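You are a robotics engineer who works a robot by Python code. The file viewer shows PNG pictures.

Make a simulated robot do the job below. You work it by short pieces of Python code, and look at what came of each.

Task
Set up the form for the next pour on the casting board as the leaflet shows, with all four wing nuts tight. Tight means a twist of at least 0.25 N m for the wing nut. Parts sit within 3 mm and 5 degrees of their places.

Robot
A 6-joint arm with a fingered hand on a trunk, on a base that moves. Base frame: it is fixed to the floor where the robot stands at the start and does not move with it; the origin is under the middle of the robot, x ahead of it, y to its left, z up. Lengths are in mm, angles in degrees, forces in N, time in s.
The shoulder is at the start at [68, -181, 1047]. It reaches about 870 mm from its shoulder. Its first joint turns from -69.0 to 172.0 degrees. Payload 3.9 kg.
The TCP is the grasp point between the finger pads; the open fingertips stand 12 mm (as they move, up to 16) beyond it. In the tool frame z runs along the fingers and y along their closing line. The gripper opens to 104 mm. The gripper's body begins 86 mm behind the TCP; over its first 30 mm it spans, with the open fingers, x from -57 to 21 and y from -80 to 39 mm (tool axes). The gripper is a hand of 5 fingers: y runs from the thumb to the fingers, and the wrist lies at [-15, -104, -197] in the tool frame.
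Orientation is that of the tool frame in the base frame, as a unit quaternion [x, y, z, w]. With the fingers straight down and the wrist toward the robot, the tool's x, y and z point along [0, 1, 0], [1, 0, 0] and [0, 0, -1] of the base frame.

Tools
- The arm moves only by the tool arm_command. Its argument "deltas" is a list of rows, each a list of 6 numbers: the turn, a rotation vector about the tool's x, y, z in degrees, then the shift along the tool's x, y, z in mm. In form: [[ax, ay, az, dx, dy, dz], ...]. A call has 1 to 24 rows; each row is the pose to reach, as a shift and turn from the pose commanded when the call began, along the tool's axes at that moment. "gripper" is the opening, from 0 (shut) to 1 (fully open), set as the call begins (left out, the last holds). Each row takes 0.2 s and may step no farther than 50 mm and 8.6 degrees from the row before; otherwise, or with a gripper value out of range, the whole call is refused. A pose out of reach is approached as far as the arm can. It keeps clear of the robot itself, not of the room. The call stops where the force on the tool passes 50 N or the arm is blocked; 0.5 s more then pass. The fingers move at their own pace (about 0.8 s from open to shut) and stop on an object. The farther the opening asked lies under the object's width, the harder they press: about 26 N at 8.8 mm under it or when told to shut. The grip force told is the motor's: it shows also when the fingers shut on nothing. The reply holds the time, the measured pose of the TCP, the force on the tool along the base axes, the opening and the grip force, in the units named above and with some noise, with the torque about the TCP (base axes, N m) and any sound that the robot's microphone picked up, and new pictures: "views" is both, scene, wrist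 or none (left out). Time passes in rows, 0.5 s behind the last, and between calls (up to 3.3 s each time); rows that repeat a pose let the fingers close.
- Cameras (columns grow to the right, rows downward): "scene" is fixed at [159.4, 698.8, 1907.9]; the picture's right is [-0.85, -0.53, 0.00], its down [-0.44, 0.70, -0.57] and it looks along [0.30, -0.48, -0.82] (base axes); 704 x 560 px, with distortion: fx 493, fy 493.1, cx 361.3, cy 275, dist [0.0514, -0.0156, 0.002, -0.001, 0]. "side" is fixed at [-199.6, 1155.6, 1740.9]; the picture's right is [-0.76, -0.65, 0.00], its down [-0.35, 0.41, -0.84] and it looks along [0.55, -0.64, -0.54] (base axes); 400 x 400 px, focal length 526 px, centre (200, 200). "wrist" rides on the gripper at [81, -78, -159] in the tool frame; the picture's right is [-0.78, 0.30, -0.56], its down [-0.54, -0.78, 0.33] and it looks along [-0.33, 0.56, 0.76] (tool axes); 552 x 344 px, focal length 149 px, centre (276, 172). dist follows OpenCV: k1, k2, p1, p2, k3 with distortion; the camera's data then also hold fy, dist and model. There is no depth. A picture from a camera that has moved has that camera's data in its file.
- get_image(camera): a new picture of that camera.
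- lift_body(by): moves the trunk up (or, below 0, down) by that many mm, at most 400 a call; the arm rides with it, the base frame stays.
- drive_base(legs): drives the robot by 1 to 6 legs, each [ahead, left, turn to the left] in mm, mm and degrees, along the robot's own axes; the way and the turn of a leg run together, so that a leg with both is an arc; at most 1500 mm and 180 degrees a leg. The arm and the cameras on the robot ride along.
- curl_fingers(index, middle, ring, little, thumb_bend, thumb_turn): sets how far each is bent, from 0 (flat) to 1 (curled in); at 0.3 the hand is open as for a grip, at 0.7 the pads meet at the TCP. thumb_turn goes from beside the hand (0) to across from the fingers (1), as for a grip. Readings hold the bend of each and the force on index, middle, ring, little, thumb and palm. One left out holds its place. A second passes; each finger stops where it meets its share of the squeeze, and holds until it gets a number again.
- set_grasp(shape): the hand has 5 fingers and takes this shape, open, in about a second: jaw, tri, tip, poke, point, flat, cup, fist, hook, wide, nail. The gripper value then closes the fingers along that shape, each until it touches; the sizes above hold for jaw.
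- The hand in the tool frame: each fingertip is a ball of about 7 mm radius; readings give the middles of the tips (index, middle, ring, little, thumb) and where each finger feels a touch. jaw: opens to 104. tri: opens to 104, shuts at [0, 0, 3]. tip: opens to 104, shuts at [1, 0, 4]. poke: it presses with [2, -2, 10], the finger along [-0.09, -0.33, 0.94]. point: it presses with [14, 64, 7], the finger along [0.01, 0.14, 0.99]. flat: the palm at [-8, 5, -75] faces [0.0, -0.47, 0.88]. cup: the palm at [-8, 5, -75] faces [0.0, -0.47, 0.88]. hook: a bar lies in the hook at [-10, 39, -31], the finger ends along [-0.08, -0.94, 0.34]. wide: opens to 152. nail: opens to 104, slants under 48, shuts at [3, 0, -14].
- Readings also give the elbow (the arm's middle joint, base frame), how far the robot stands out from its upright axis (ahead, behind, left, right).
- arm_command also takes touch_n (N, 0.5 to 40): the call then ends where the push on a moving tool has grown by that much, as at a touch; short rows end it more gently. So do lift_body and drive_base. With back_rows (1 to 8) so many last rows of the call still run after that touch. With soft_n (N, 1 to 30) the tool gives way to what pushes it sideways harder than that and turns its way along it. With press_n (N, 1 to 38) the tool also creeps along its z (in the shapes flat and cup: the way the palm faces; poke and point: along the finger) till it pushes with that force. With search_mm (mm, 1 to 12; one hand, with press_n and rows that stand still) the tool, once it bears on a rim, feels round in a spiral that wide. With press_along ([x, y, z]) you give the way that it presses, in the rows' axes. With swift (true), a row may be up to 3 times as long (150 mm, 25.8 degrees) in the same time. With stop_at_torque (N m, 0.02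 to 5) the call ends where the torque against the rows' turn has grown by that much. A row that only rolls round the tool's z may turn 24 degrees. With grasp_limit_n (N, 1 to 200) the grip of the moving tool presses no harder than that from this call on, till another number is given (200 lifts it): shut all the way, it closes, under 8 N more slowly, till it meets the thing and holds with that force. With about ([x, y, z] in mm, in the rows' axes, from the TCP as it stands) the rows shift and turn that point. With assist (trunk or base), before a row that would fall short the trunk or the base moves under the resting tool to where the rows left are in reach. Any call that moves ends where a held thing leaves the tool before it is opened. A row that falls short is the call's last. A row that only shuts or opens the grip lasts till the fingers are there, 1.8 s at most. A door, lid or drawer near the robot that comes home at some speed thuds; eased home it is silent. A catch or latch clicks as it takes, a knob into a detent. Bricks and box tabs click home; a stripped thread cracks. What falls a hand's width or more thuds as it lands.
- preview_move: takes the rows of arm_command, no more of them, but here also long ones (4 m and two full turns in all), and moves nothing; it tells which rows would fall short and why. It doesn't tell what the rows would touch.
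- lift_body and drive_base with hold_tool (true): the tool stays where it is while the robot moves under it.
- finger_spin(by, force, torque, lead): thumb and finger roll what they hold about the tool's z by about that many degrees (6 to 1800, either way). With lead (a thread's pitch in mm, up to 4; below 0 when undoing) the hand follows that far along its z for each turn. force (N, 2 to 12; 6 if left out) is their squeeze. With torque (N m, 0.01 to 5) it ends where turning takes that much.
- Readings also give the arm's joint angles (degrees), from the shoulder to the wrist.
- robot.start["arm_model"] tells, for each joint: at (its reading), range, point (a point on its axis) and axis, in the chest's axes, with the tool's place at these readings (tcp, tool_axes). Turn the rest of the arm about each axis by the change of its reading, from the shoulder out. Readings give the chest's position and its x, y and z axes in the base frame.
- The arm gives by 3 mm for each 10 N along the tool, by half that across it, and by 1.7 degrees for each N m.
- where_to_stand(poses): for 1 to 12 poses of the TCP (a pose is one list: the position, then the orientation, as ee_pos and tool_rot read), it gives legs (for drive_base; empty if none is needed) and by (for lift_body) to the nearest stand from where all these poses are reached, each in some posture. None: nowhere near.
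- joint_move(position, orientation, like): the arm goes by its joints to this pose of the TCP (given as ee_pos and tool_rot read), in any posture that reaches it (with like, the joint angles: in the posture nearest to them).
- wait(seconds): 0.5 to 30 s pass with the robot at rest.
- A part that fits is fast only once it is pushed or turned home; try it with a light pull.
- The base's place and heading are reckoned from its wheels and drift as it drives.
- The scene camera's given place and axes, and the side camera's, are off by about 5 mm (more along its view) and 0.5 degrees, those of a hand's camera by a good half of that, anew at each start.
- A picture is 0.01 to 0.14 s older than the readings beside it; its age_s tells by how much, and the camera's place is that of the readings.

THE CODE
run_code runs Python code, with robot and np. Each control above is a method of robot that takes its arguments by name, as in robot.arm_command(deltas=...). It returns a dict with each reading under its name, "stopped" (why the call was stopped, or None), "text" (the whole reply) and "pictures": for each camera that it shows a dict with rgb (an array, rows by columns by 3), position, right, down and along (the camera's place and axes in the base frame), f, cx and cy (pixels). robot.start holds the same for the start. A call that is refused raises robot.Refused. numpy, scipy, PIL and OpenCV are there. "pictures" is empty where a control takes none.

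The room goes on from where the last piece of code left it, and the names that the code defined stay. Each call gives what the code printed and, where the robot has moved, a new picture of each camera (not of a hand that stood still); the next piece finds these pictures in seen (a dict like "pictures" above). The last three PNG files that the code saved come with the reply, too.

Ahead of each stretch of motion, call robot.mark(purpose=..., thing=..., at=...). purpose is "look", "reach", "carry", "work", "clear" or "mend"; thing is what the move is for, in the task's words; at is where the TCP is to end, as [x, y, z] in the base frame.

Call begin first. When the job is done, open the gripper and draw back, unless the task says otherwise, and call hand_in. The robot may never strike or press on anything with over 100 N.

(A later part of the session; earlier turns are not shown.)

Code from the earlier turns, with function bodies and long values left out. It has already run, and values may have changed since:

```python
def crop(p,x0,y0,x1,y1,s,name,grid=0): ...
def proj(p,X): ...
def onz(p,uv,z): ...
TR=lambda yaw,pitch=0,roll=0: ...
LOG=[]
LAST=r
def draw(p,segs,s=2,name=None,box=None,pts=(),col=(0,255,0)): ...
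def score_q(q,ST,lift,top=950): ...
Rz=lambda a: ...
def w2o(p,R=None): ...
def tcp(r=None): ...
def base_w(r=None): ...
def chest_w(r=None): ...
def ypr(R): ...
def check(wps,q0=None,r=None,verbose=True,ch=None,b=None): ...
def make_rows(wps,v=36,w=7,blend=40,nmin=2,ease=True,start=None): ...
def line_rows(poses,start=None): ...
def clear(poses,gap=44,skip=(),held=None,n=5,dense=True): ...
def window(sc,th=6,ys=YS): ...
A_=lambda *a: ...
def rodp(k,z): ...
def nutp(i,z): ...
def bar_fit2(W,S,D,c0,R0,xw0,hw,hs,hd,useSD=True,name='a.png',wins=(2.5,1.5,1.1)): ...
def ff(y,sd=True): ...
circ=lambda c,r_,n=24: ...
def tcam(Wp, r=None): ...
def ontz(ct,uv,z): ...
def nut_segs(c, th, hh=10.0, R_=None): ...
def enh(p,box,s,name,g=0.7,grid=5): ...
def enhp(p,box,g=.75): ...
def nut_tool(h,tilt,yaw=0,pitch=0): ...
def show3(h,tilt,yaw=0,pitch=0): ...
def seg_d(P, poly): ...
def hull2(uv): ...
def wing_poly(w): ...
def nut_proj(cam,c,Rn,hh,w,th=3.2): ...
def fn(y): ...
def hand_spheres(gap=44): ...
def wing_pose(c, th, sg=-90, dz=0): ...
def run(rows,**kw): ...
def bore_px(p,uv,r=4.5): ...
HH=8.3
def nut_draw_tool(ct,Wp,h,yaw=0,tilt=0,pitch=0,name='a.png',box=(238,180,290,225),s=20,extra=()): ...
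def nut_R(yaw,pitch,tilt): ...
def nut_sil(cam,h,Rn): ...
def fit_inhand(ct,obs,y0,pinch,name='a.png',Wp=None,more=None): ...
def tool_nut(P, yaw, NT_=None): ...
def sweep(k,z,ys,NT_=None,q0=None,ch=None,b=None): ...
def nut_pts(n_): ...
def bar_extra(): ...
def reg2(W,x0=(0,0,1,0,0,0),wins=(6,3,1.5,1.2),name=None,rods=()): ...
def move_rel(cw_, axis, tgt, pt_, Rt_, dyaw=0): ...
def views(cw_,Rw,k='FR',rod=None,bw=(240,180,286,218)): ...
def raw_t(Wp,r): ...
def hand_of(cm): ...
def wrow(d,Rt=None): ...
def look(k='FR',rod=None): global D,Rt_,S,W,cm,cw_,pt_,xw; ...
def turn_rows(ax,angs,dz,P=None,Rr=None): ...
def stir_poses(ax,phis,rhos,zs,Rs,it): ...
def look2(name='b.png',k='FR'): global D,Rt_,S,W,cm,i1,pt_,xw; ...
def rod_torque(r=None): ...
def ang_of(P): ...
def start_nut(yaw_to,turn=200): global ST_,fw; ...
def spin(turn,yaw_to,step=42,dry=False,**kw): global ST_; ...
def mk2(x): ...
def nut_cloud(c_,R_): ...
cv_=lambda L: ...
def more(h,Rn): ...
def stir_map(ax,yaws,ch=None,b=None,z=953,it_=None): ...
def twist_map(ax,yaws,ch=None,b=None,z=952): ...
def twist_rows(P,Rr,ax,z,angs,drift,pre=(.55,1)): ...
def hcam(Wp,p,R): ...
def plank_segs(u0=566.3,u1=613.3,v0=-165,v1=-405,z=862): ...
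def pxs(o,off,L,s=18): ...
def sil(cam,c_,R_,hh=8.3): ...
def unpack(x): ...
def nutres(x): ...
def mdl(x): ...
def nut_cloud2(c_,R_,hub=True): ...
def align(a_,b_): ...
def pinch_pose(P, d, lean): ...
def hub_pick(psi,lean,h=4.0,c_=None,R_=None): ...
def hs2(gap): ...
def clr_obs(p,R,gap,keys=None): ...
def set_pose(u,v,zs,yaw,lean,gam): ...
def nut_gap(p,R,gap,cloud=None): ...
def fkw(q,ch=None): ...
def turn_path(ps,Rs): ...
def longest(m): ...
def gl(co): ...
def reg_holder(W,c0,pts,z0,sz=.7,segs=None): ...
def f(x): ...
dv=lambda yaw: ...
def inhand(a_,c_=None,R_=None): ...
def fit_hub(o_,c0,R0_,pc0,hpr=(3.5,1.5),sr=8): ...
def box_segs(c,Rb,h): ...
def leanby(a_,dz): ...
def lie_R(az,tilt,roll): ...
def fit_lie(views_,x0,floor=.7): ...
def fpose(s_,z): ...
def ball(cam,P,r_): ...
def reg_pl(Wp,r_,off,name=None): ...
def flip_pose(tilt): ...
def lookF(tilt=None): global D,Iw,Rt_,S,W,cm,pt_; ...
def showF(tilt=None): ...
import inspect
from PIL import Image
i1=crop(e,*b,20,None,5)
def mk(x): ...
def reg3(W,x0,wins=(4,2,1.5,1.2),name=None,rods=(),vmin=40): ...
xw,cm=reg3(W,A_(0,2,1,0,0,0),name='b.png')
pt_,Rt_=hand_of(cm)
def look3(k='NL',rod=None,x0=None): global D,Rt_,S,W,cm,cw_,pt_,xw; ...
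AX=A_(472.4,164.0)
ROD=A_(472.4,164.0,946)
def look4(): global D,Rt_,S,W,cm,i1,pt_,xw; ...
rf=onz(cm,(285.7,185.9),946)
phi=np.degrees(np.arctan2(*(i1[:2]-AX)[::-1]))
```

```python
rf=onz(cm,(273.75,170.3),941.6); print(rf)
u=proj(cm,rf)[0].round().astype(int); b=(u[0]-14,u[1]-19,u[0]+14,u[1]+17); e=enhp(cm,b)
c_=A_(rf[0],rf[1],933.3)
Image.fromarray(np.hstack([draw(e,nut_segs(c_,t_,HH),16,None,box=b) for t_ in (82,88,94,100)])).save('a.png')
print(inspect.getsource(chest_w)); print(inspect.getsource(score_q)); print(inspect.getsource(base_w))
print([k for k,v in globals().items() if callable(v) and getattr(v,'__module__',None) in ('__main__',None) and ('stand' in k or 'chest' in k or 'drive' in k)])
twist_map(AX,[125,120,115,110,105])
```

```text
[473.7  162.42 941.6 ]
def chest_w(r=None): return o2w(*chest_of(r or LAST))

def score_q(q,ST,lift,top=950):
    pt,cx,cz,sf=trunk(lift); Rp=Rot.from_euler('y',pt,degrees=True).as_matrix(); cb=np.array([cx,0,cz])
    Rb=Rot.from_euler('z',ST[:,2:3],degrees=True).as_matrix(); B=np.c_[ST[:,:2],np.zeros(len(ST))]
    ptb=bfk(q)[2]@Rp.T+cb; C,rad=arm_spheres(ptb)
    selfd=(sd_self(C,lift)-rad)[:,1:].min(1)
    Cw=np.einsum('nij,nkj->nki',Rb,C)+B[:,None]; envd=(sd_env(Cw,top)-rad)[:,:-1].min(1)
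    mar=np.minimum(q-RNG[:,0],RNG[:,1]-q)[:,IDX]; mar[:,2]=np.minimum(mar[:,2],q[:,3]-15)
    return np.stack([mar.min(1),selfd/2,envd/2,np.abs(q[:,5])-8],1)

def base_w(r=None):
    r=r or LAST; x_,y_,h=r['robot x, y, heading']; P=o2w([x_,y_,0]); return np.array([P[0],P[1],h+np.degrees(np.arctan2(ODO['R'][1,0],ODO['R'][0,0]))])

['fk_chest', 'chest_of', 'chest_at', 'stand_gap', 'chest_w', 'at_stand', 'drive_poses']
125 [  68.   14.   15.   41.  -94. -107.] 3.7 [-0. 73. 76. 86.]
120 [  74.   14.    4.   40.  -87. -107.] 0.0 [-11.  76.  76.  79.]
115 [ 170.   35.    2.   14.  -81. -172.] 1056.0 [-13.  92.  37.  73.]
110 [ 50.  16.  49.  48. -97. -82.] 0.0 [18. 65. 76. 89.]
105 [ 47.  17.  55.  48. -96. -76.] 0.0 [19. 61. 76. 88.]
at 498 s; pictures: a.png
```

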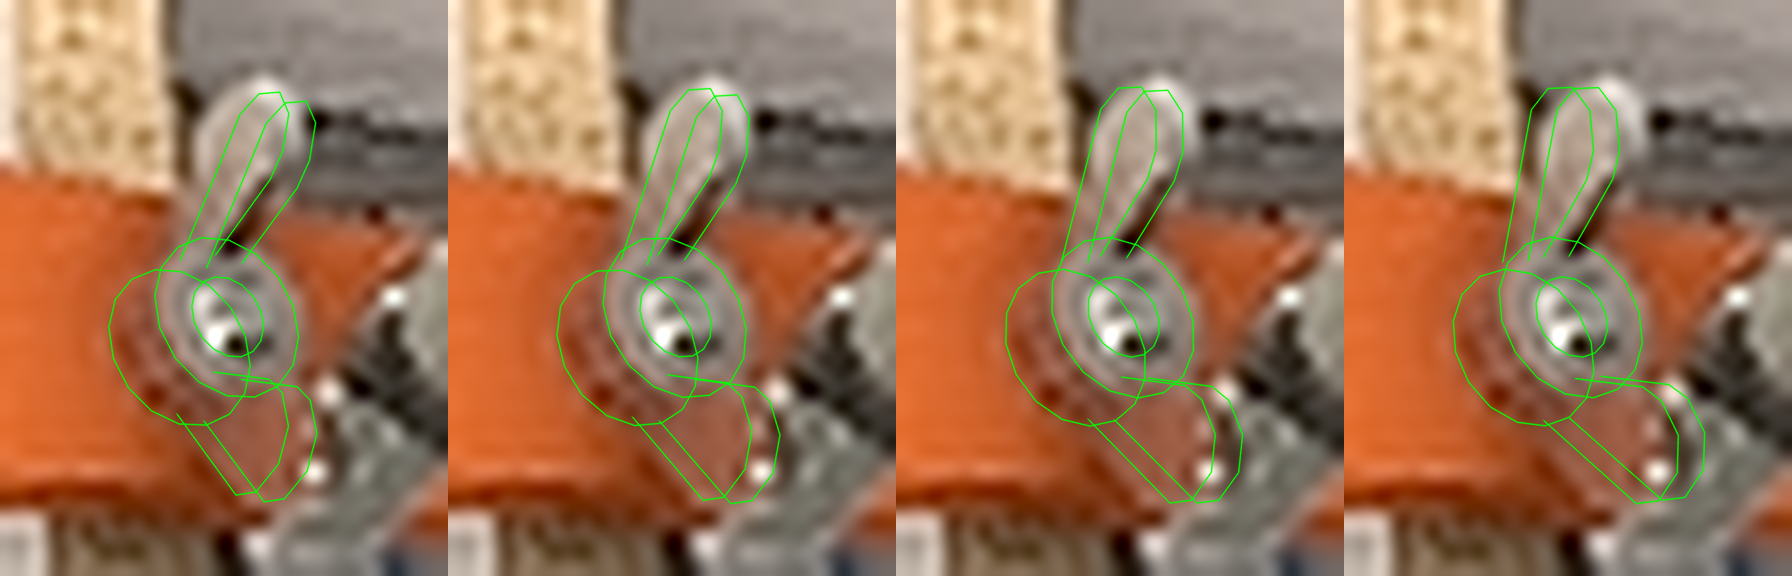

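```python
twist_map(AX,[100,106,112,116,120,122,124,126],z=952.4)
twist_map(AX,[100,106,112,116,120,122,124,126],z=966)
for yw in (118,122,126):
    p0,R0=tcp()
    wps=[(p0+[4,3,14],Rz(6)@R0),(A_(AX[0],AX[1]-1,968),TR(yw-10)),(A_(AX[0],AX[1]-1,964),TR(yw)),(A_(AX[0],AX[1]-1,950.5),TR(yw))]
    rows,poses=make_rows(wps,20,8,8)
    check([tcp()]+poses); print(yw,len(rows),robot.preview_move(deltas=rows)['text'].split('\n')[0])
```

```text
100 [ 45.  17.  60.  48. -94. -70.] 0.0 [21. 57. 74. 86.]
106 [ 48.  17.  54.  48. -96. -77.] 0.0 [19. 62. 76. 88.]
112 [ 52.  16.  47.  47. -98. -85.] 0.0 [17. 66. 76. 90.]
116 [ 55.  16.  41.  46. -98. -90.] 0.0 [17. 68. 76. 90.]
120 [ 59.  15.  34.  45. -98. -96.] 0.0 [17. 70. 76. 90.]
122 [  62.   15.   28.   43.  -98. -100.] 0.0 [13. 71. 76. 90.]
124 [  67.   14.   17.   41.  -94. -105.] 1.0 [ 2. 73. 76. 86.]
126 [  67.   14.   17.   41.  -96. -107.] 6.8 [ 2. 73. 77. 88.]
100 [ 45.  17.  62.  49. -95. -69.] 0.0 [20. 58. 78. 87.]
106 [ 48.  17.  56.  49. -98. -75.] 0.0 [17. 62. 81. 90.]
112 [  52.   16.   50.   48. -100.  -83.] 0.0 [15. 66. 83. 92.]
116 [  54.   16.   45.   47. -101.  -88.] 0.0 [14. 68. 83. 93.]
120 [  58.   15.   38.   45. -101.  -93.] 0.0 [14. 69. 83. 93.]
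122 [  60.   15.   34.   44. -101.  -96.] 0.0 [14. 70. 83. 93.]
124 [  62.   15.   29.   43. -100. -100.] 0.0 [14. 71. 83. 92.]
126 [  68.   14.   19.   41.  -97. -105.] 0.4 [ 4. 73. 83. 89.]
  check: joint margin 15, self 88 mm, room 141 mm, |q6| 80 end q [ 57.  15.  37.  46. -98. -93.]
118 10 every row is in reach
  check: joint margin 12, self 88 mm, room 141 mm, |q6| 80 end q [  62.   15.   27.   43.  -97. -100.]
122 10 every row is in reach
  UNREACHED [472.4  163.   955.92] 3.4957855588971998 [  71.   14.    0.   11.   40.  -94. -109.]
  UNREACHED [472.4 163.  950.5] 5.670242468585155 [  72.   14.    0.    8.   39.  -92. -110.]
  check: joint margin -7, self 88 mm, room 141 mm, |q6| 80 end q [  72.   14.    8.   39.  -92. -110.]
126 11 would fall short: row 11 (row 11: the arm is stretched; short by 7.0 mm and 0.0 degrees; the last pose is in reach with the trunk moved by -50.0 mm; with assist the robot looks for a place from which the rows are in reach)
at 498 s; pictures: scene, wrist, side
```

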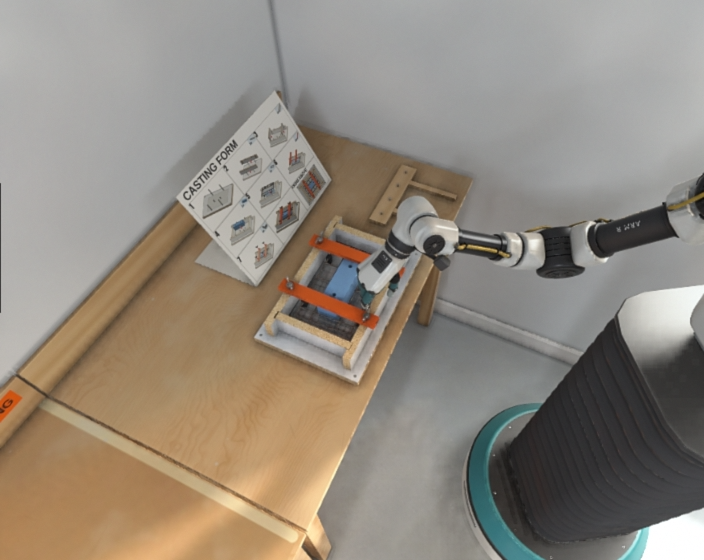

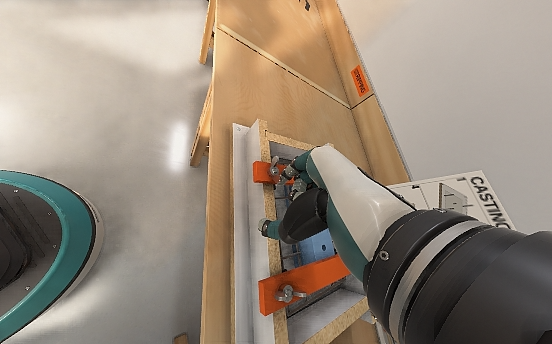

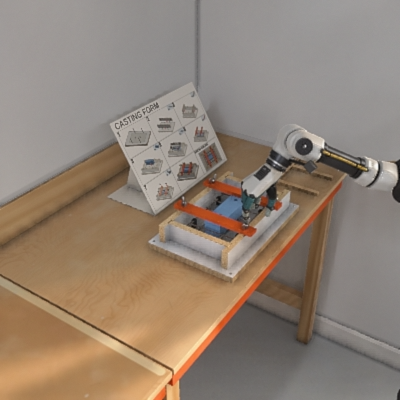

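```python
r=spin(28,64,step=10,touch_n=5,ok=True)
look4()
u=proj(cm,A_(AX[0],AX[1],941.6))[0]; print(u); u=u.round().astype(int); b=(u[0]-14,u[1]-19,u[0]+16,u[1]+17); e=enhp(cm,b)
c_=A_(473.4,162.8,933.3)
Image.fromarray(np.hstack([crop(e,*b,15,None,2)]+[draw(e,nut_segs(c_,t_,HH),15,None,box=b) for t_ in (66,73,80)])).save('a.png')
```

```text
check: joint margin 33, self 88 mm, room 141 mm, |q6| 80 end q [ 23.  22.  92.  40. -82. -28.]
  clear: [('bar1', 8, [0, 30, 4]), ('wN', 19, [0, 30, 4]), ('nutNR', 47, [0, -36, -18])]
stop: stopped in row 3: the force on the tool changed by as much as was asked; the commanded pose now lies on the row's line, as far along as the tool got | t 499.3 | tcp [455.6 117.8 952.3] ypr [62.29 -0.78  0.44] | F [-1.0, -1.0, -0.4] M [0.04, -0.01, -0.01] | gap 40.3 grip 0.1 [0.0, 0.0, 0.0, 0.0, 0.1, 0.1] | q [23.8, 21.2, 0.0, 90.6, 37.8, -81.5, -27.3] | base [-164.4   84.7   32.7]
    fingertips : [[2.5, 17.6, 2.3], [-8.0, -4.4, -47.4], [-24.9, -6.6, -55.7], [-36.0, -8.6, -61.7], [0.0, -32.3, 3.1]]
    joints allow a turn about the tool's z of : [170.0, -70.0]
    stopped in row 3 : the force on the tool changed by as much as was asked; the commanded pose now lies on the row's line, as far along as the tool got
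x [-1.29 -2.08  1.9   0.83 -0.34  0.49] sd [0.4  1.51 0.55 0.28 0.16 0.16]
   edges [(1, 4, 0.06), (2, 3, 0.23), (3, 108, 0.01), (4, 8, -0.07), (5, 17, 0.08), (6, 13, -0.02), (7, 19, -0.08), (8, 21, -0.05), (9, 11, -0.09), (10, 9, 0.02)]
hand [452.4 111.3 955.5] index [458.1 128.1 953.3] rho 38.6 phi -112.0
[277.04 167.  ]
at 501 s; pictures: scene, wrist, side, a.png
```

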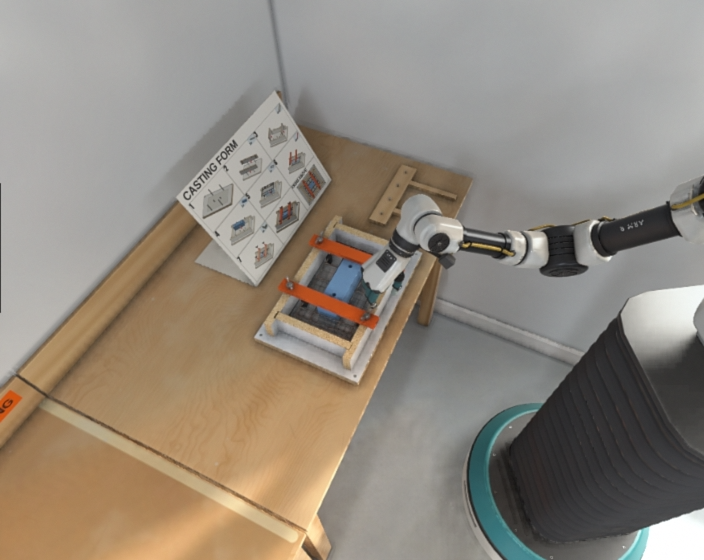

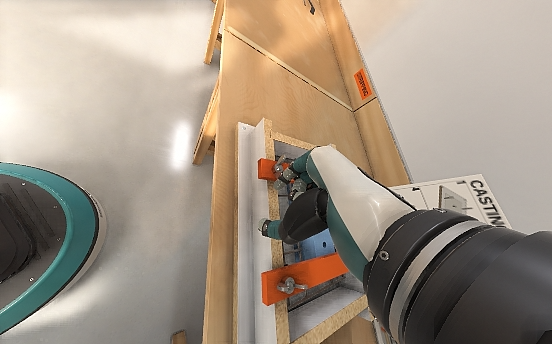

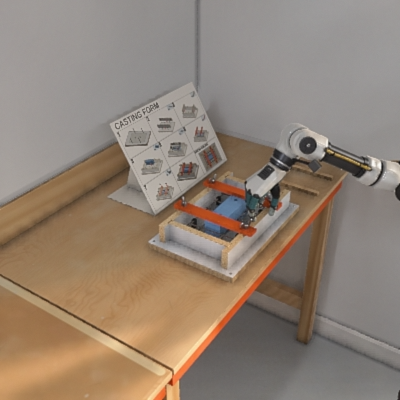

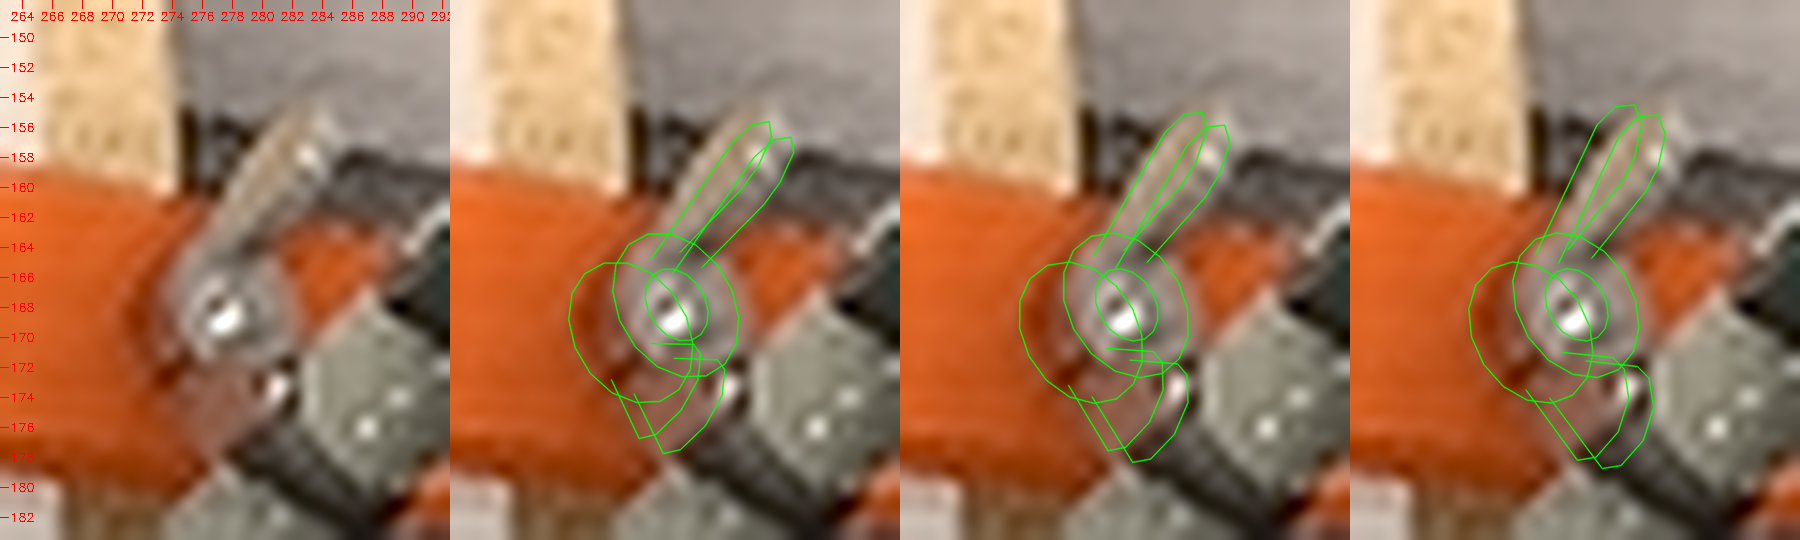

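```python
axr=A_(473.4,162.8)
wps=[(pt_+[1,1,15],Rz(5)@Rt_),(A_(axr[0]-3,axr[1]-8,971),TR(102)),(A_(axr[0],axr[1],966),TR(112))]
rows,poses=make_rows(wps,18,8,8,start=(pt_,Rt_))
for p,R in poses: print(p.round(1),ypr(R).round(0),'idx',(p+R@A_(.5,18.5,4)-A_(*axr,954)).round(1))
check(poses); clear(poses,22,('rodNL',))
pv=robot.preview_move(deltas=rows)['text'].split('\n')[0]; print(pv); assert 'every row' in pv
robot.mark(purpose='reach',thing='wing nut',at=w2o(A_(axr[0],axr[1],952.4)).tolist())
r=run(rows,gripper=0.2,extra=('fingertips',))
look4()
u=proj(cm,A_(AX[0],AX[1],941.6))[0]; print(u); u=u.round().astype(int); b=(u[0]-20,u[1]-20,u[0]+20,u[1]+20); e=enhp(cm,b)
c_=A_(AX[0],AX[1],933.3)
Image.fromarray(np.hstack([crop(e,*b,20,None,2),draw(e,nut_segs(c_,70,HH),20,None,box=b)])).save('a.png')
```

```text
[453.  111.9 964.9] [66. -1. -1.] idx [-13.4 -33.7   7.1]
[456.2 119.2 970.6] [74. -1. -0.] idx [-12.5 -25.6  12.7]
[460.  128.9 970.7] [81. -0. -0.] idx [-11.1 -15.5  12.8]
[463.9 138.5 970.8] [89. -0. -0.] idx [-9.7 -5.8 12.9]
[467.7 148.2 970.9] [97. -0. -0.] idx [-8.3  3.7 12.9]
[471.1 156.7 969.8] [104.   0.   0.] idx [-7.4 11.7 11.8]
[472.7 161.  967.1] [110.   0.   0.] idx [-7.4 15.4  9.1]
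[473.4 162.8 966. ] [112.   0.   0.] idx [-7.4 17.   8. ]
  check: joint margin 16, self 97 mm, room 149 mm, |q6| 83 end q [ 53.  16.  47.  47. -99. -84.]
  clear: [('bar1', 21, [0, 18, 4]), ('wN', 31, [0, 18, 4]), ('nutNR', 48, [0, -30, -18]), ('eL', 59, [0, 18, 4]), ('mesh', 59, [0, -18, 3])]
every row is in reach
stop: None | t 502.7 | tcp [476.2 166.1 963.7] ypr [112.2    1.22   0.15] | F [-4.9, -9.6, 7.3] M [-0.06, 0.06, 0.1] | gap 17.4 grip 0.1 [12.2, 0.1, 0.1, 0.0, 0.0, 0.1] | q [57.0, 15.2, 0.0, 39.3, 45.2, -97.5, -85.9] | base [-164.2   84.7   32.7]
    fingertips : [[2.3, 8.1, 1.6], [-7.6, -3.6, -47.7], [-24.9, -6.6, -55.7], [-36.1, -7.9, -62.4], [-0.1, -18.3, 2.8]]
    touch : [[-3.2, 9.1, 9.3], None, None, None, None]
    joints allow a turn about the tool's z of : [190.0, 0.0]
x [-0.65 -0.03  1.68  0.19 -0.08  0.08] sd [0.11 0.81 0.31 0.24 0.07 0.04]
   edges [(0, 1, -0.22), (1, 21, -0.84), (3, 13, 0.09), (4, 141, -0.0), (5, 3, -0.28), (6, 2, 0.5), (7, 61, 0.09), (8, 7, -0.13), (10, 61, -0.11), (15, 5, -0.54), (17, 8, 0.1), (18, 17, 0.19)]
hand [476.2 166.4 965.5] index [470.9 173.  963.9] rho 9.1 phi 99.0
[262.37 201.22]
at 503 s; pictures: scene, wrist, side, a.png
```

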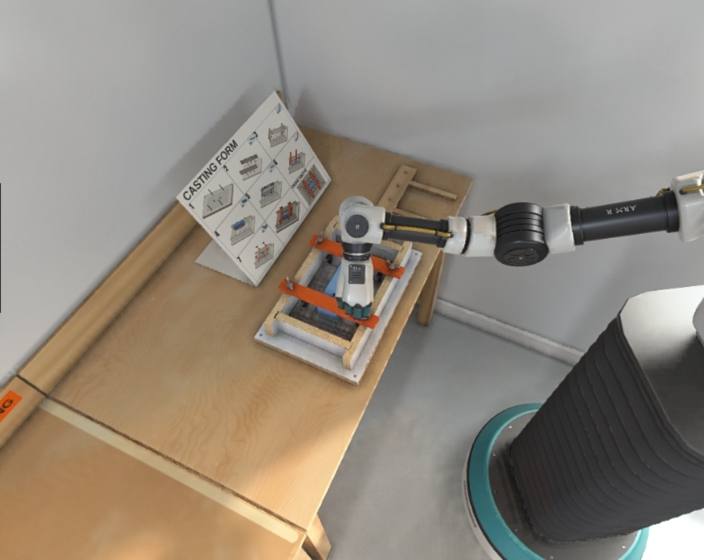

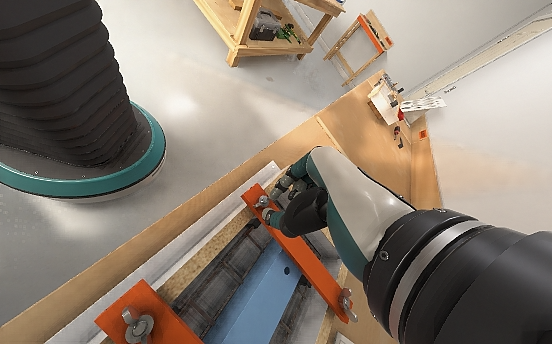

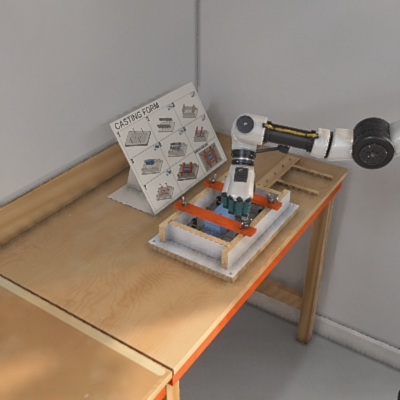

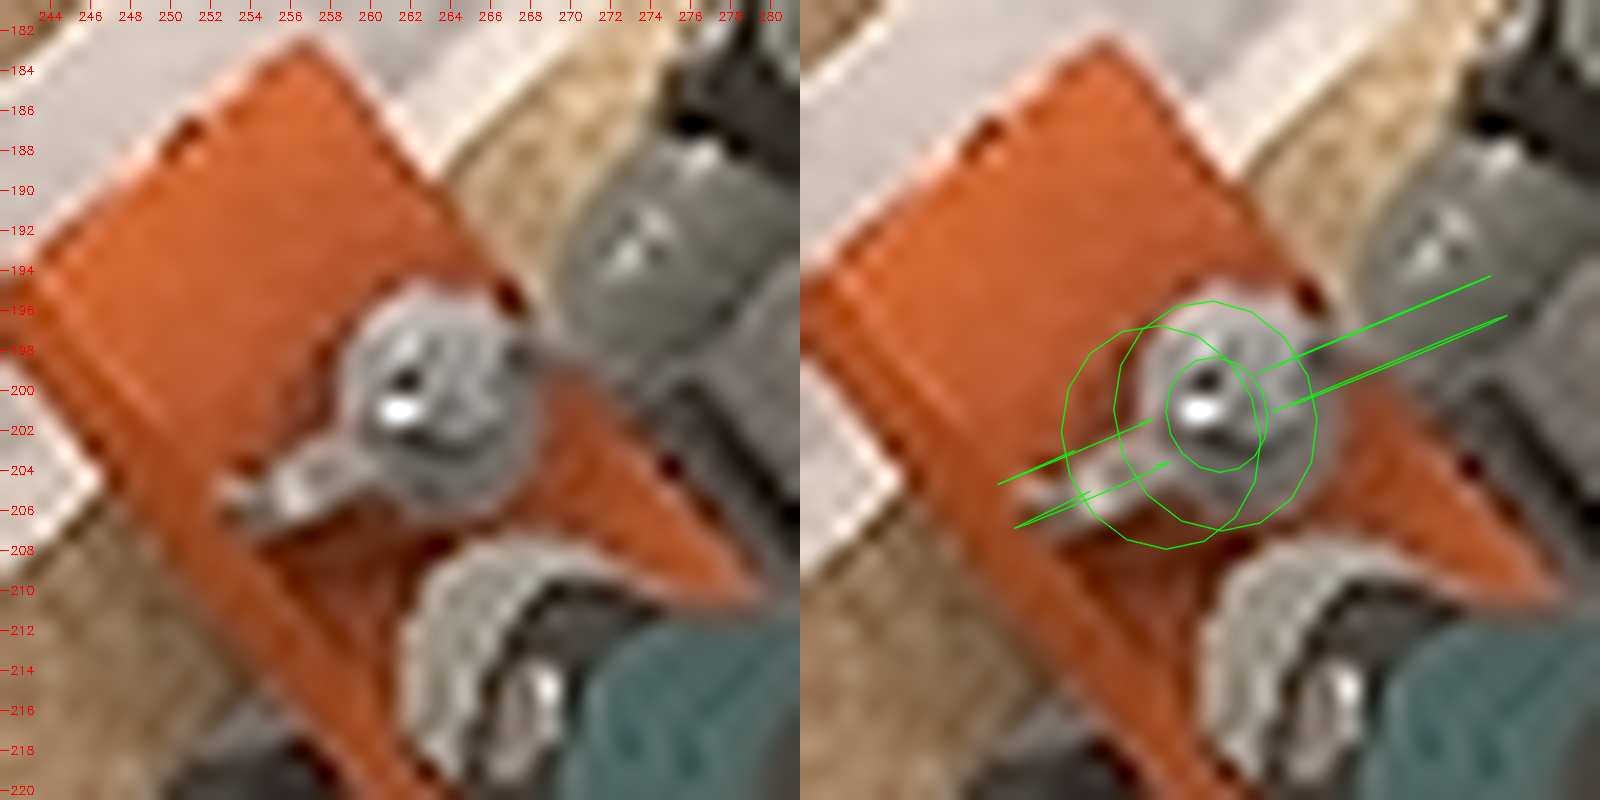

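```python
rf=onz(cm,(263.35,200.4),941.8); print(rf); AX=rf[:2].copy()
robot.mark(purpose='mend',thing='wing nut',at=w2o(A_(AX[0],AX[1],968)).tolist())
# the load has pushed the hand about (-0.8,-1.3,+2) off its commanded place
d_=A_(AX[0],AX[1],968)-(pt_-A_(-.8,-1.3,1.5)); print(d_)
r=run([wrow(d_*A_(.5,.5,.9)),wrow(d_)],extra=('fingertips',))
look4()
u=proj(cm,A_(AX[0],AX[1],941.6))[0]; print(u); u=u.round().astype(int); b=(u[0]-20,u[1]-20,u[0]+20,u[1]+20); e=enhp(cm,b)
c_=A_(AX[0],AX[1],933.3)
Image.fromarray(np.hstack([crop(e,*b,20,None,2),draw(e,nut_segs(c_,70,HH),20,None,box=b)])).save('a.png')
```

```text
[472.54 165.89 941.8 ]
[-4.43 -1.78  4.02]
stop: None | t 503.8 | tcp [474.5 169.7 964.1] ypr [111.72   1.25   0.27] | F [-0.5, -1.0, -0.2] M [0.01, 0.02, 0.0] | gap 23.1 grip 0.1 [0.1, 0.1, 0.0, 0.0, 0.0, 0.1] | q [54.1, 15.3, 0.0, 45.4, 46.1, -99.0, -83.0] | base [-164.    85.    32.7]
    fingertips : [[-0.5, 21.1, 5.3], [-7.6, -3.6, -47.7], [-24.9, -6.6, -55.7], [-36.1, -7.9, -62.4], [0.4, -19.1, 3.9]]
    joints allow a turn about the tool's z of : [190.0, 0.0]
x [-1.56  0.63  3.    0.41 -0.04  0.15] sd [0.12 0.89 0.33 0.26 0.07 0.05]
   edges [(0, 1, -0.45), (1, 20, -0.44), (3, 10, 0.09), (4, 138, -0.01), (5, 3, -0.47), (7, 62, 0.12), (8, 8, -0.26), (10, 62, -0.09), (11, 6, -0.22), (15, 4, -0.43), (17, 9, -0.0), (18, 16, 0.21)]
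hand [473.4 169.3 966.9] index [465.9 189.  961.7] rho 24.1 phi 106.0
[262.7  203.53]
at 504 s; pictures: scene, wrist, side, a.png
```

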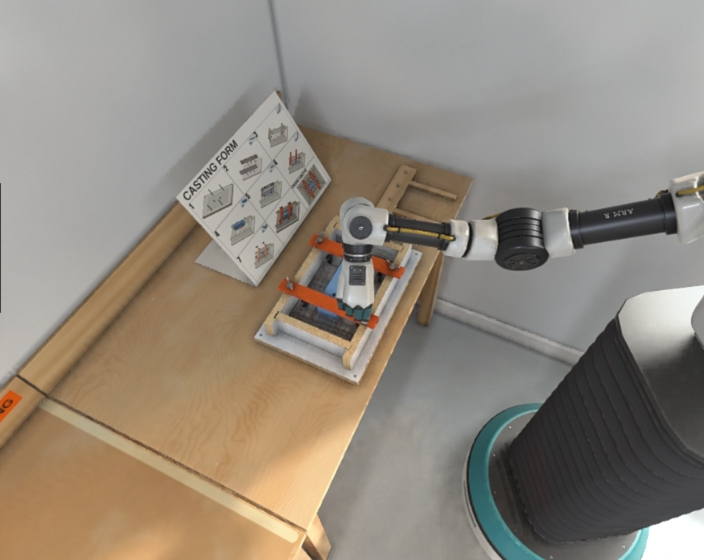

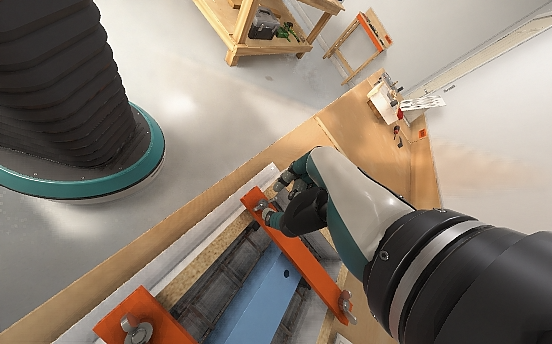

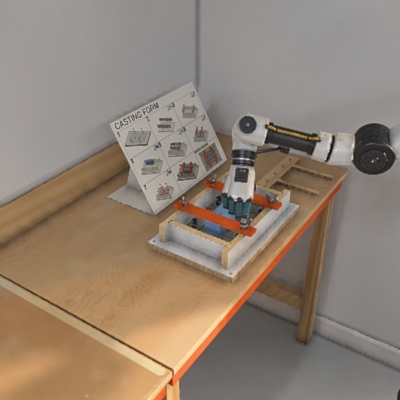

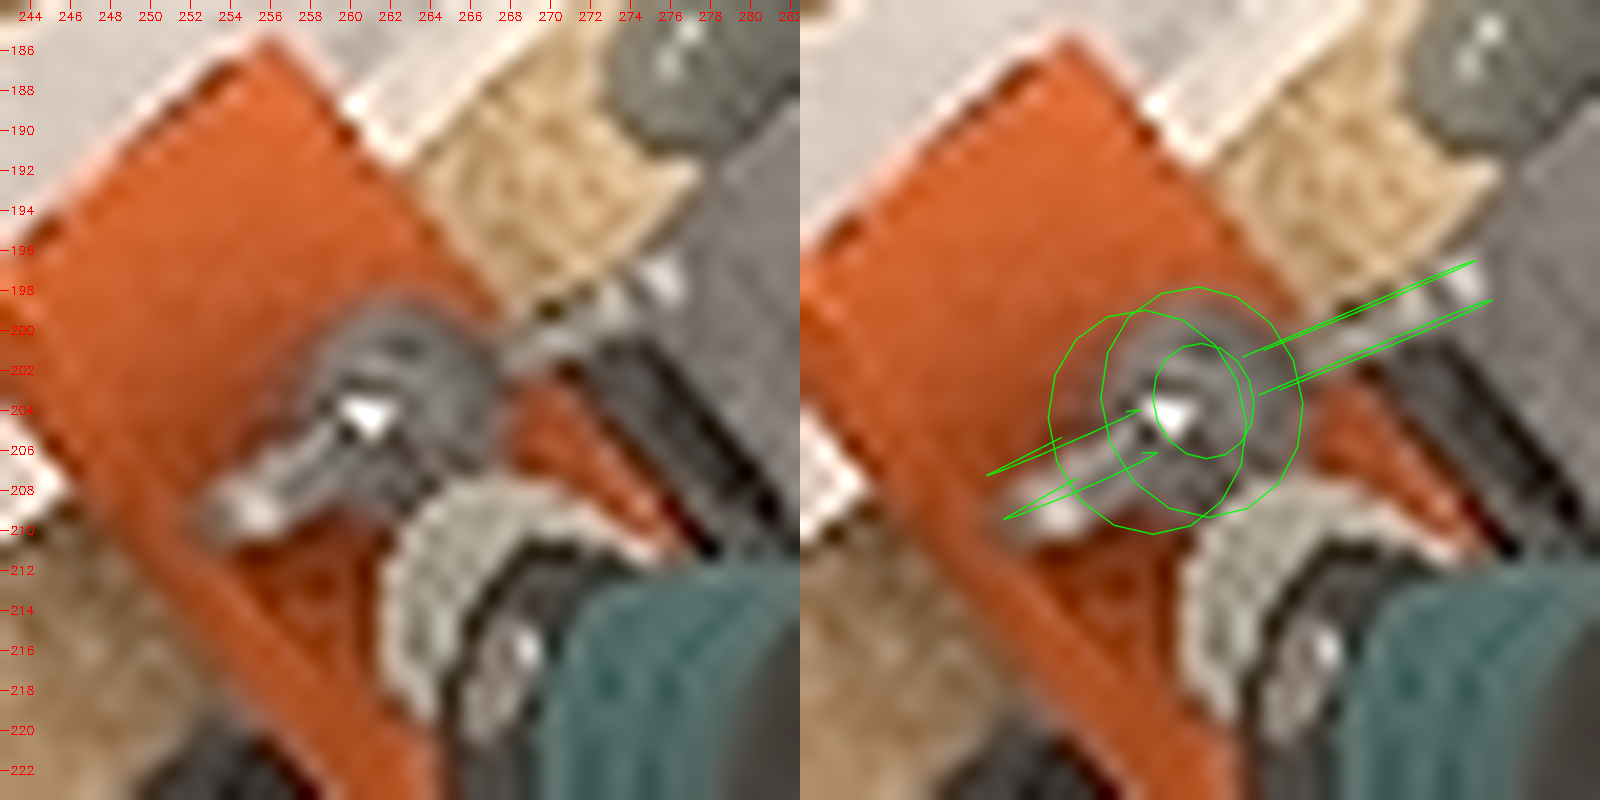

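```python
AX=A_(472.5,165.4)
ax=AX-0.8*Rt_[:2,1]
angs=[8,18,30,42,53,63,72,80,87,93,99,104]
rows,poses=twist_rows(pt_,Rt_,ax,952.4,angs,(0,0,0))
rows=[wrow(A_(ax[0]-pt_[0],ax[1]-pt_[1],0)*.8+[0,0,-2.5])]+[wrow(A_(ax[0]-pt_[0],ax[1]-pt_[1],-8.5))]+rows[1:]
for r_ in rows: print(np.round(r_,1))
check(poses); clear(poses,22,('rodNL',))
pv=robot.preview_move(deltas=rows)['text'].split('\n')[0]; print(pv)
```

```text
[ 0.   0.   0.   1.8 -3.3  2.5]
[ 0.   0.   0.   2.1 -4.1  8.5]
[ 0.   0.   0.   2.  -4.1 14.6]
[-0.1 -0.   8.   2.  -4.1 14.6]
[-0.3 -0.  18.   2.  -4.1 14.6]
[-0.5 -0.1 30.   2.  -4.1 14.6]
[-0.7 -0.1 42.   2.  -4.1 14.6]
[-0.9 -0.1 53.   2.  -4.1 14.6]
[-1.1 -0.1 63.   2.  -4.1 14.6]
[-1.2 -0.1 72.   2.  -4.1 14.6]
[-1.4 -0.2 80.   2.  -4.1 14.6]
[-1.5 -0.2 87.   2.  -4.1 14.6]
[-1.6 -0.2 93.   2.  -4.1 14.6]
[-1.7 -0.2 99.   2.  -4.1 14.6]
[ -1.8  -0.2 104.    2.   -4.1  14.6]
  check: joint margin 17, self 13 mm, room 137 mm, |q6| 75 end q [ 27.   2.  83. -13. -76.  24.]
  clear: [('bar1', 7, [0, 18, 4]), ('wN', 18, [0, 18, 4]), ('mesh', 43, [0, 18, 4]), ('eL', 47, [2, 24, -5]), ('blue', 54, [2, 24, -5])]
every row is in reach
at 504 s; pictures: scene, wrist, side
```

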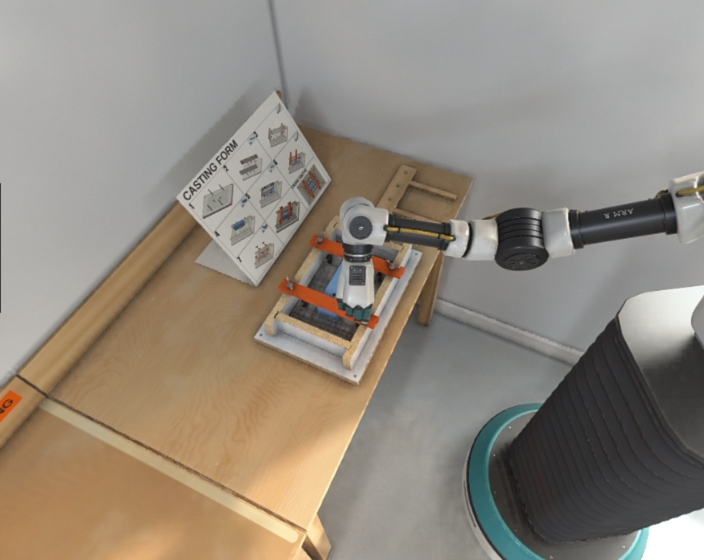

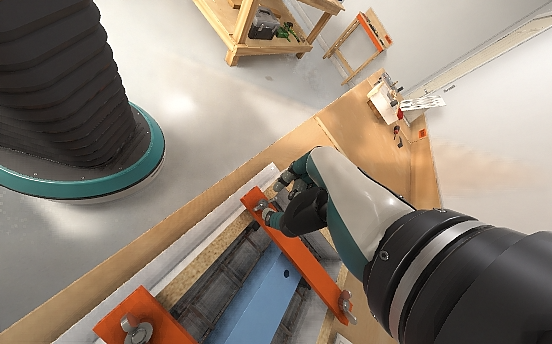

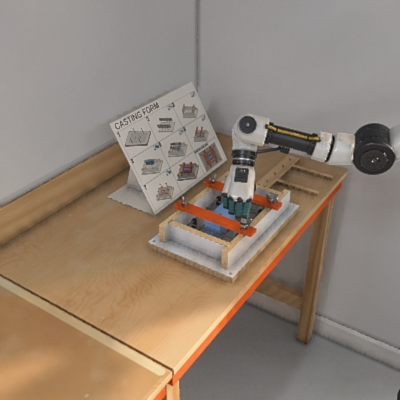

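```python
for r_ in LOG:
    if r_['shape']=='tip' and 14<r_['finger_gap']<36 and 305<r_['t']<420: print(r_['t'],tcp(r_)[0].round(1),ypr(tcp(r_)[1]).round(0),'gap',r_['finger_gap'],r_['moment'][2],r_['finger forces'][0],r_['finger forces'][4],r_['fingertips'][0],r_['fingertips'][4],str(r_['stopped'])[:18])
```

```text
309.6 [670.3  14.1 950.9] [14.  0. -0.] gap 19.8 -0.02 0.0 0.0 [0.9, 17.4, 3.9] [-0.1, -17.5, 2.7] None
315.2 [670.1  14.  950.3] [-54.   0.  -0.] gap 20.6 0.27 10.6 5.2 [0.6, 16.2, 4.1] [-5.5, -17.1, 3.8] None
318.6 [670.7  12.6 951. ] [-80.   1.   0.] gap 19.7 0.37 13.5 6.8 [2.6, 16.1, 4.3] [-6.2, -19.1, 3.3] None
319.9 [666.8  12.1 974.3] [-61.   0.  -0.] gap 21.2 -0.02 0.0 0.0 [-0.2, 17.6, 4.6] [-0.7, -18.3, 2.9] None
322.6 [ 576.6 -317.7  902.5] [-80.   0.   0.] gap 21.3 0.03 0.0 0.0 [-0.2, 17.6, 4.6] [0.0, -19.2, 2.8] None
323.7 [ 573.7 -318.   880.8] [-80.   0.   0.] gap 21.3 0.01 0.0 0.0 [-0.2, 17.6, 4.6] [0.0, -19.2, 2.8] None
359.3 [668.5 165.8 950.6] [-7.  1. -1.] gap 19.2 0.24 11.3 5.3 [2.6, 15.1, 4.0] [-5.8, -17.2, 1.8] None
364.7 [669.2 165.8 952.2] [-36.   1.   0.] gap 19.4 0.39 15.0 7.9 [2.6, 15.1, 4.0] [-8.4, -18.1, 3.0] None
366.4 [669.3 163.5 976. ] [-15.   1.   0.] gap 20.3 -0.01 0.0 0.0 [-0.6, 17.4, 3.7] [-0.4, -18.9, 3.8] stopped in row 5: 
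369.7 [ 572.6 -254.8  904.2] [-96.   0.   0.] gap 22.5 -0.02 0.0 0.0 [-0.3, 17.8, 3.5] [0.4, -19.4, 3.8] None
409.2 [472.6  13.2 963.5] [111.  -0.   0.] gap 20.6 -0.01 0.1 0.0 [0.2, 17.5, 3.3] [-0.3, -18.1, 3.7] None
416.9 [468.9  15.  952.4] [19. -1.  0.] gap 21.1 0.17 7.8 2.6 [1.1, 17.7, 4.1] [-2.9, -15.9, 2.8] None
419.9 [470.   17.8 951.6] [ 0. -0.  0.] gap 18.5 0.34 11.9 7.3 [1.8, 16.7, 3.6] [-7.6, -17.4, 1.7] stopped in row 7:
at 504 s; pictures: none, as the robot has not moved
```

```python
ax=AX.copy(); T=A_(ax[0],ax[1],952.4)
poses=[(A_(ax[0]+.2,ax[1]+.8,964.5),Rz(2)@Rt_),(A_(ax[0],ax[1],958),Rz(3)@Rt_),(T,Rz(2)@Rt_)]
poses+=[(T,Rz(-a_)@Rt_) for a_ in np.r_[np.arange(6,81,8.2),87,93,98]]
rows=line_rows(poses,(pt_,Rt_)); check(poses); clear(poses,19,('rodNL',))
pv=robot.preview_move(deltas=rows)['text'].split('\n')[0]; print(pv,len(rows)); assert 'every row' in pv
robot.mark(purpose='work',thing='wing nut',at=w2o(T).tolist())
r=run(rows,gripper=0.175,stop_at_torque=0.37,ok=True,extra=('fingertips',))
look4(); print('rod torque',rod_torque())
u=proj(cm,A_(AX[0],AX[1],941.6))[0]; u=u.round().astype(int); b=(u[0]-22,u[1]-22,u[0]+22,u[1]+22); e=enhp(cm,b)
crop(e,*b,18,'a.png',5);
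```

```text
check: joint margin 16, self 18 mm, room 137 mm, |q6| 75 end q [ 27.   3.  84.  -8. -75.  18.]
  clear: [('bar1', 7, [0, 16, 4]), ('wN', 18, [0, 16, 4]), ('mesh', 44, [0, 16, 4]), ('eL', 48, [2, 22, -5]), ('blue', 55, [-26, 30, -24])]
every row is in reach 16
stop: None | t 507.6 | tcp [471.7 166.2 950.6] ypr [14.46  0.73 -0.06] | F [-2.9, 2.5, -0.6] M [0.04, 0.04, 0.57] | gap 18.0 grip 0.0 [17.2, 0.0, 0.0, 0.0, 14.9, 0.1] | q [26.7, 3.0, 0.0, 84.2, -7.7, -75.3, 17.5] | base [-164.1   84.8   32.7]
    fingertips : [[-0.2, 16.4, 3.9], [-8.9, -4.2, -46.8], [-24.9, -6.6, -55.7], [-36.8, -8.1, -62.0], [-3.2, -18.6, 2.6]]
    touch : [[-2.5, 17.0, 4.2], None, None, None, [2.2, -18.0, 1.8]]
    joints allow a turn about the tool's z of : [100.0, -100.0]
x [0.4  0.49 1.98 0.86 0.41 0.29] sd [0.17 0.5  0.36 0.22 0.1  0.08]
   edges [(0, 10, -0.18), (2, 26, 0.56), (3, 1, -0.1), (4, 96, -0.0), (5, 58, -0.13), (6, 17, 0.3), (7, 16, 0.16), (8, 34, -0.1), (9, 8, 0.06), (10, 11, -0.13), (11, 16, -0.11), (12, 6, -0.27), (13, 6, -1.2), (17, 10, 0.24), (20, 4, -0.04)]
hand [473.9 165.3 952.3] index [489.8 169.4 948.4] rho 17.7 phi 13.0
rod torque 0.573654105966135
at 508 s; pictures: scene, wrist, side, a.png
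```

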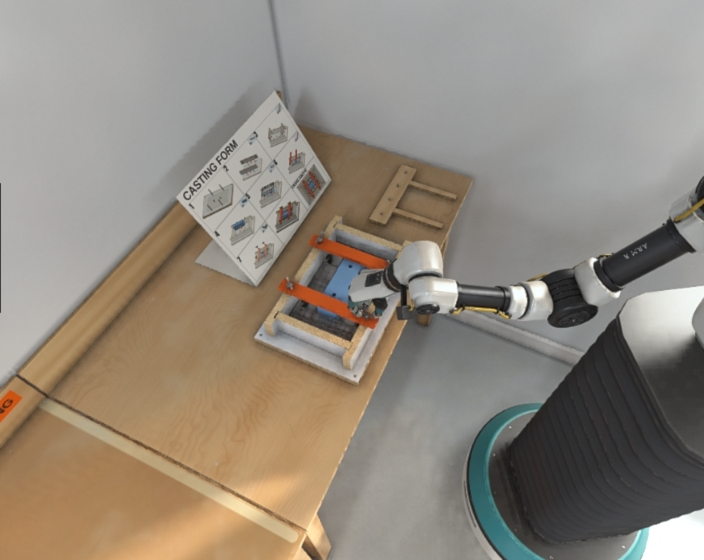

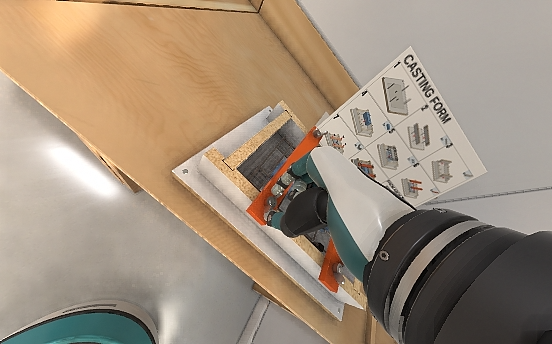

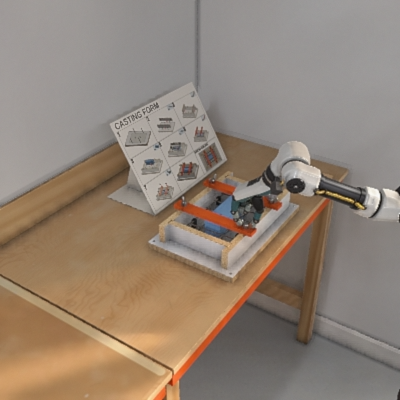

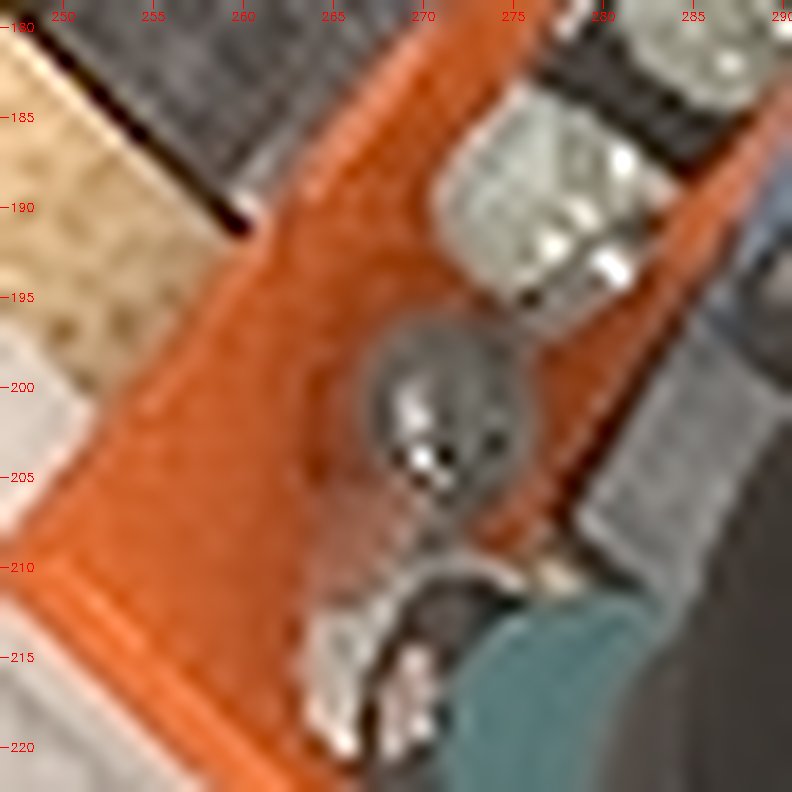

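```python
print([ (r_['t'],k,r_[k]) for r_ in LOG[-14:] for k in r_ if 'sound' in k or 'heard' in k or 'mic' in k]); print([l for l in LAST['text'].split('\n')][-8:])
poses=[(pt_,Rz(8)@Rt_),(pt_+[0,0,.5],Rz(16)@Rt_),(pt_+[0,0,5],Rz(22)@Rt_),(pt_+[0,0,20],Rz(24)@Rt_),(pt_+[-1,-4,42],Rz(24)@Rt_)]
check(poses); clear(poses,22,('rodNL',))
robot.mark(purpose='clear',thing='wing nut',at=w2o(poses[-1][0]).tolist())
r=run(line_rows(poses,(pt_,Rt_)),extra=('fingertips',))
look4()
u=proj(cm,A_(AX[0],AX[1],941.6))[0]; u=u.round().astype(int); b=(u[0]-20,u[1]-20,u[0]+20,u[1]+20); e=enhp(cm,b)
c_=A_(AX[0],AX[1],933.3)
Image.fromarray(np.hstack([crop(e,*b,20,None,5),draw(e,nut_segs(c_,-8,HH),20,None,box=b)])).save('a.png')
```

```text
[]
['joint angles: [26.7, 3.0, 0.0, 84.2, -7.7, -75.3, 17.5]', 'elbow: [92.0, 30.4, 1057.0]', "joints allow a turn about the tool's z of: [100.0, -100.0]", 'trunk travel left (down, up): [-443.0, 15.0]', 'robot x, y, heading: [-173.7, 62.0, 39.7]', 'stands out: [625.0, 302.0, 288.0, 348.0]', 'chest position: [-197.6, 44.5, 1339.6]', 'chest axes: [[0.7693, 0.6389, -0.0021], [-0.6389, 0.7693, 0.0016], [0.0027, 0.0001, 1.0]]']
  check: joint margin 29, self 31 mm, room 147 mm, |q6| 75 end q [ 29.  12.  90.  17. -83.  -5.]
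  clear: [('bar1', 7, [0, 18, 4]), ('wN', 19, [0, 18, 4]), ('mesh', 43, [0, 18, 4]), ('eL', 54, [0, 18, 4]), ('blue', 55, [-26, 30, -24])]
stop: None | t 509.1 | tcp [471.5 161.3 992.5] ypr [37.48  0.38  0.28] | F [0.3, -0.4, -0.3] M [-0.02, 0.01, -0.01] | gap 17.6 grip 0.1 [0.0, 0.0, 0.0, 0.1, 0.1, 0.0] | q [29.3, 10.0, 0.0, 90.5, 13.0, -83.2, -4.0] | base [-164.1   84.9   32.7]
    fingertips : [[-0.9, 14.9, 4.8], [-8.9, -4.2, -46.8], [-24.9, -6.6, -55.7], [-36.8, -8.1, -62.0], [2.8, -15.0, 1.9]]
    joints allow a turn about the tool's z of : [130.0, -90.0]
x [ 1.06 -0.72  1.04  0.62  0.2   0.34] sd [0.48 1.01 0.64 0.3  0.19 0.11]
   edges [(2, 18, 0.58), (4, 98, 0.01), (5, 12, -0.13), (6, 29, -0.13), (7, 13, 0.25), (8, 22, 0.12), (9, 26, -0.11), (10, 12, -0.03), (11, 15, -0.13), (12, 13, -0.15), (13, 4, -0.28), (21, 3, 0.15)]
hand [472.8 161.6 993.6] index [485.  170.1 988.7] rho 13.4 phi 21.0
at 509 s; pictures: scene, wrist, side, a.png
```

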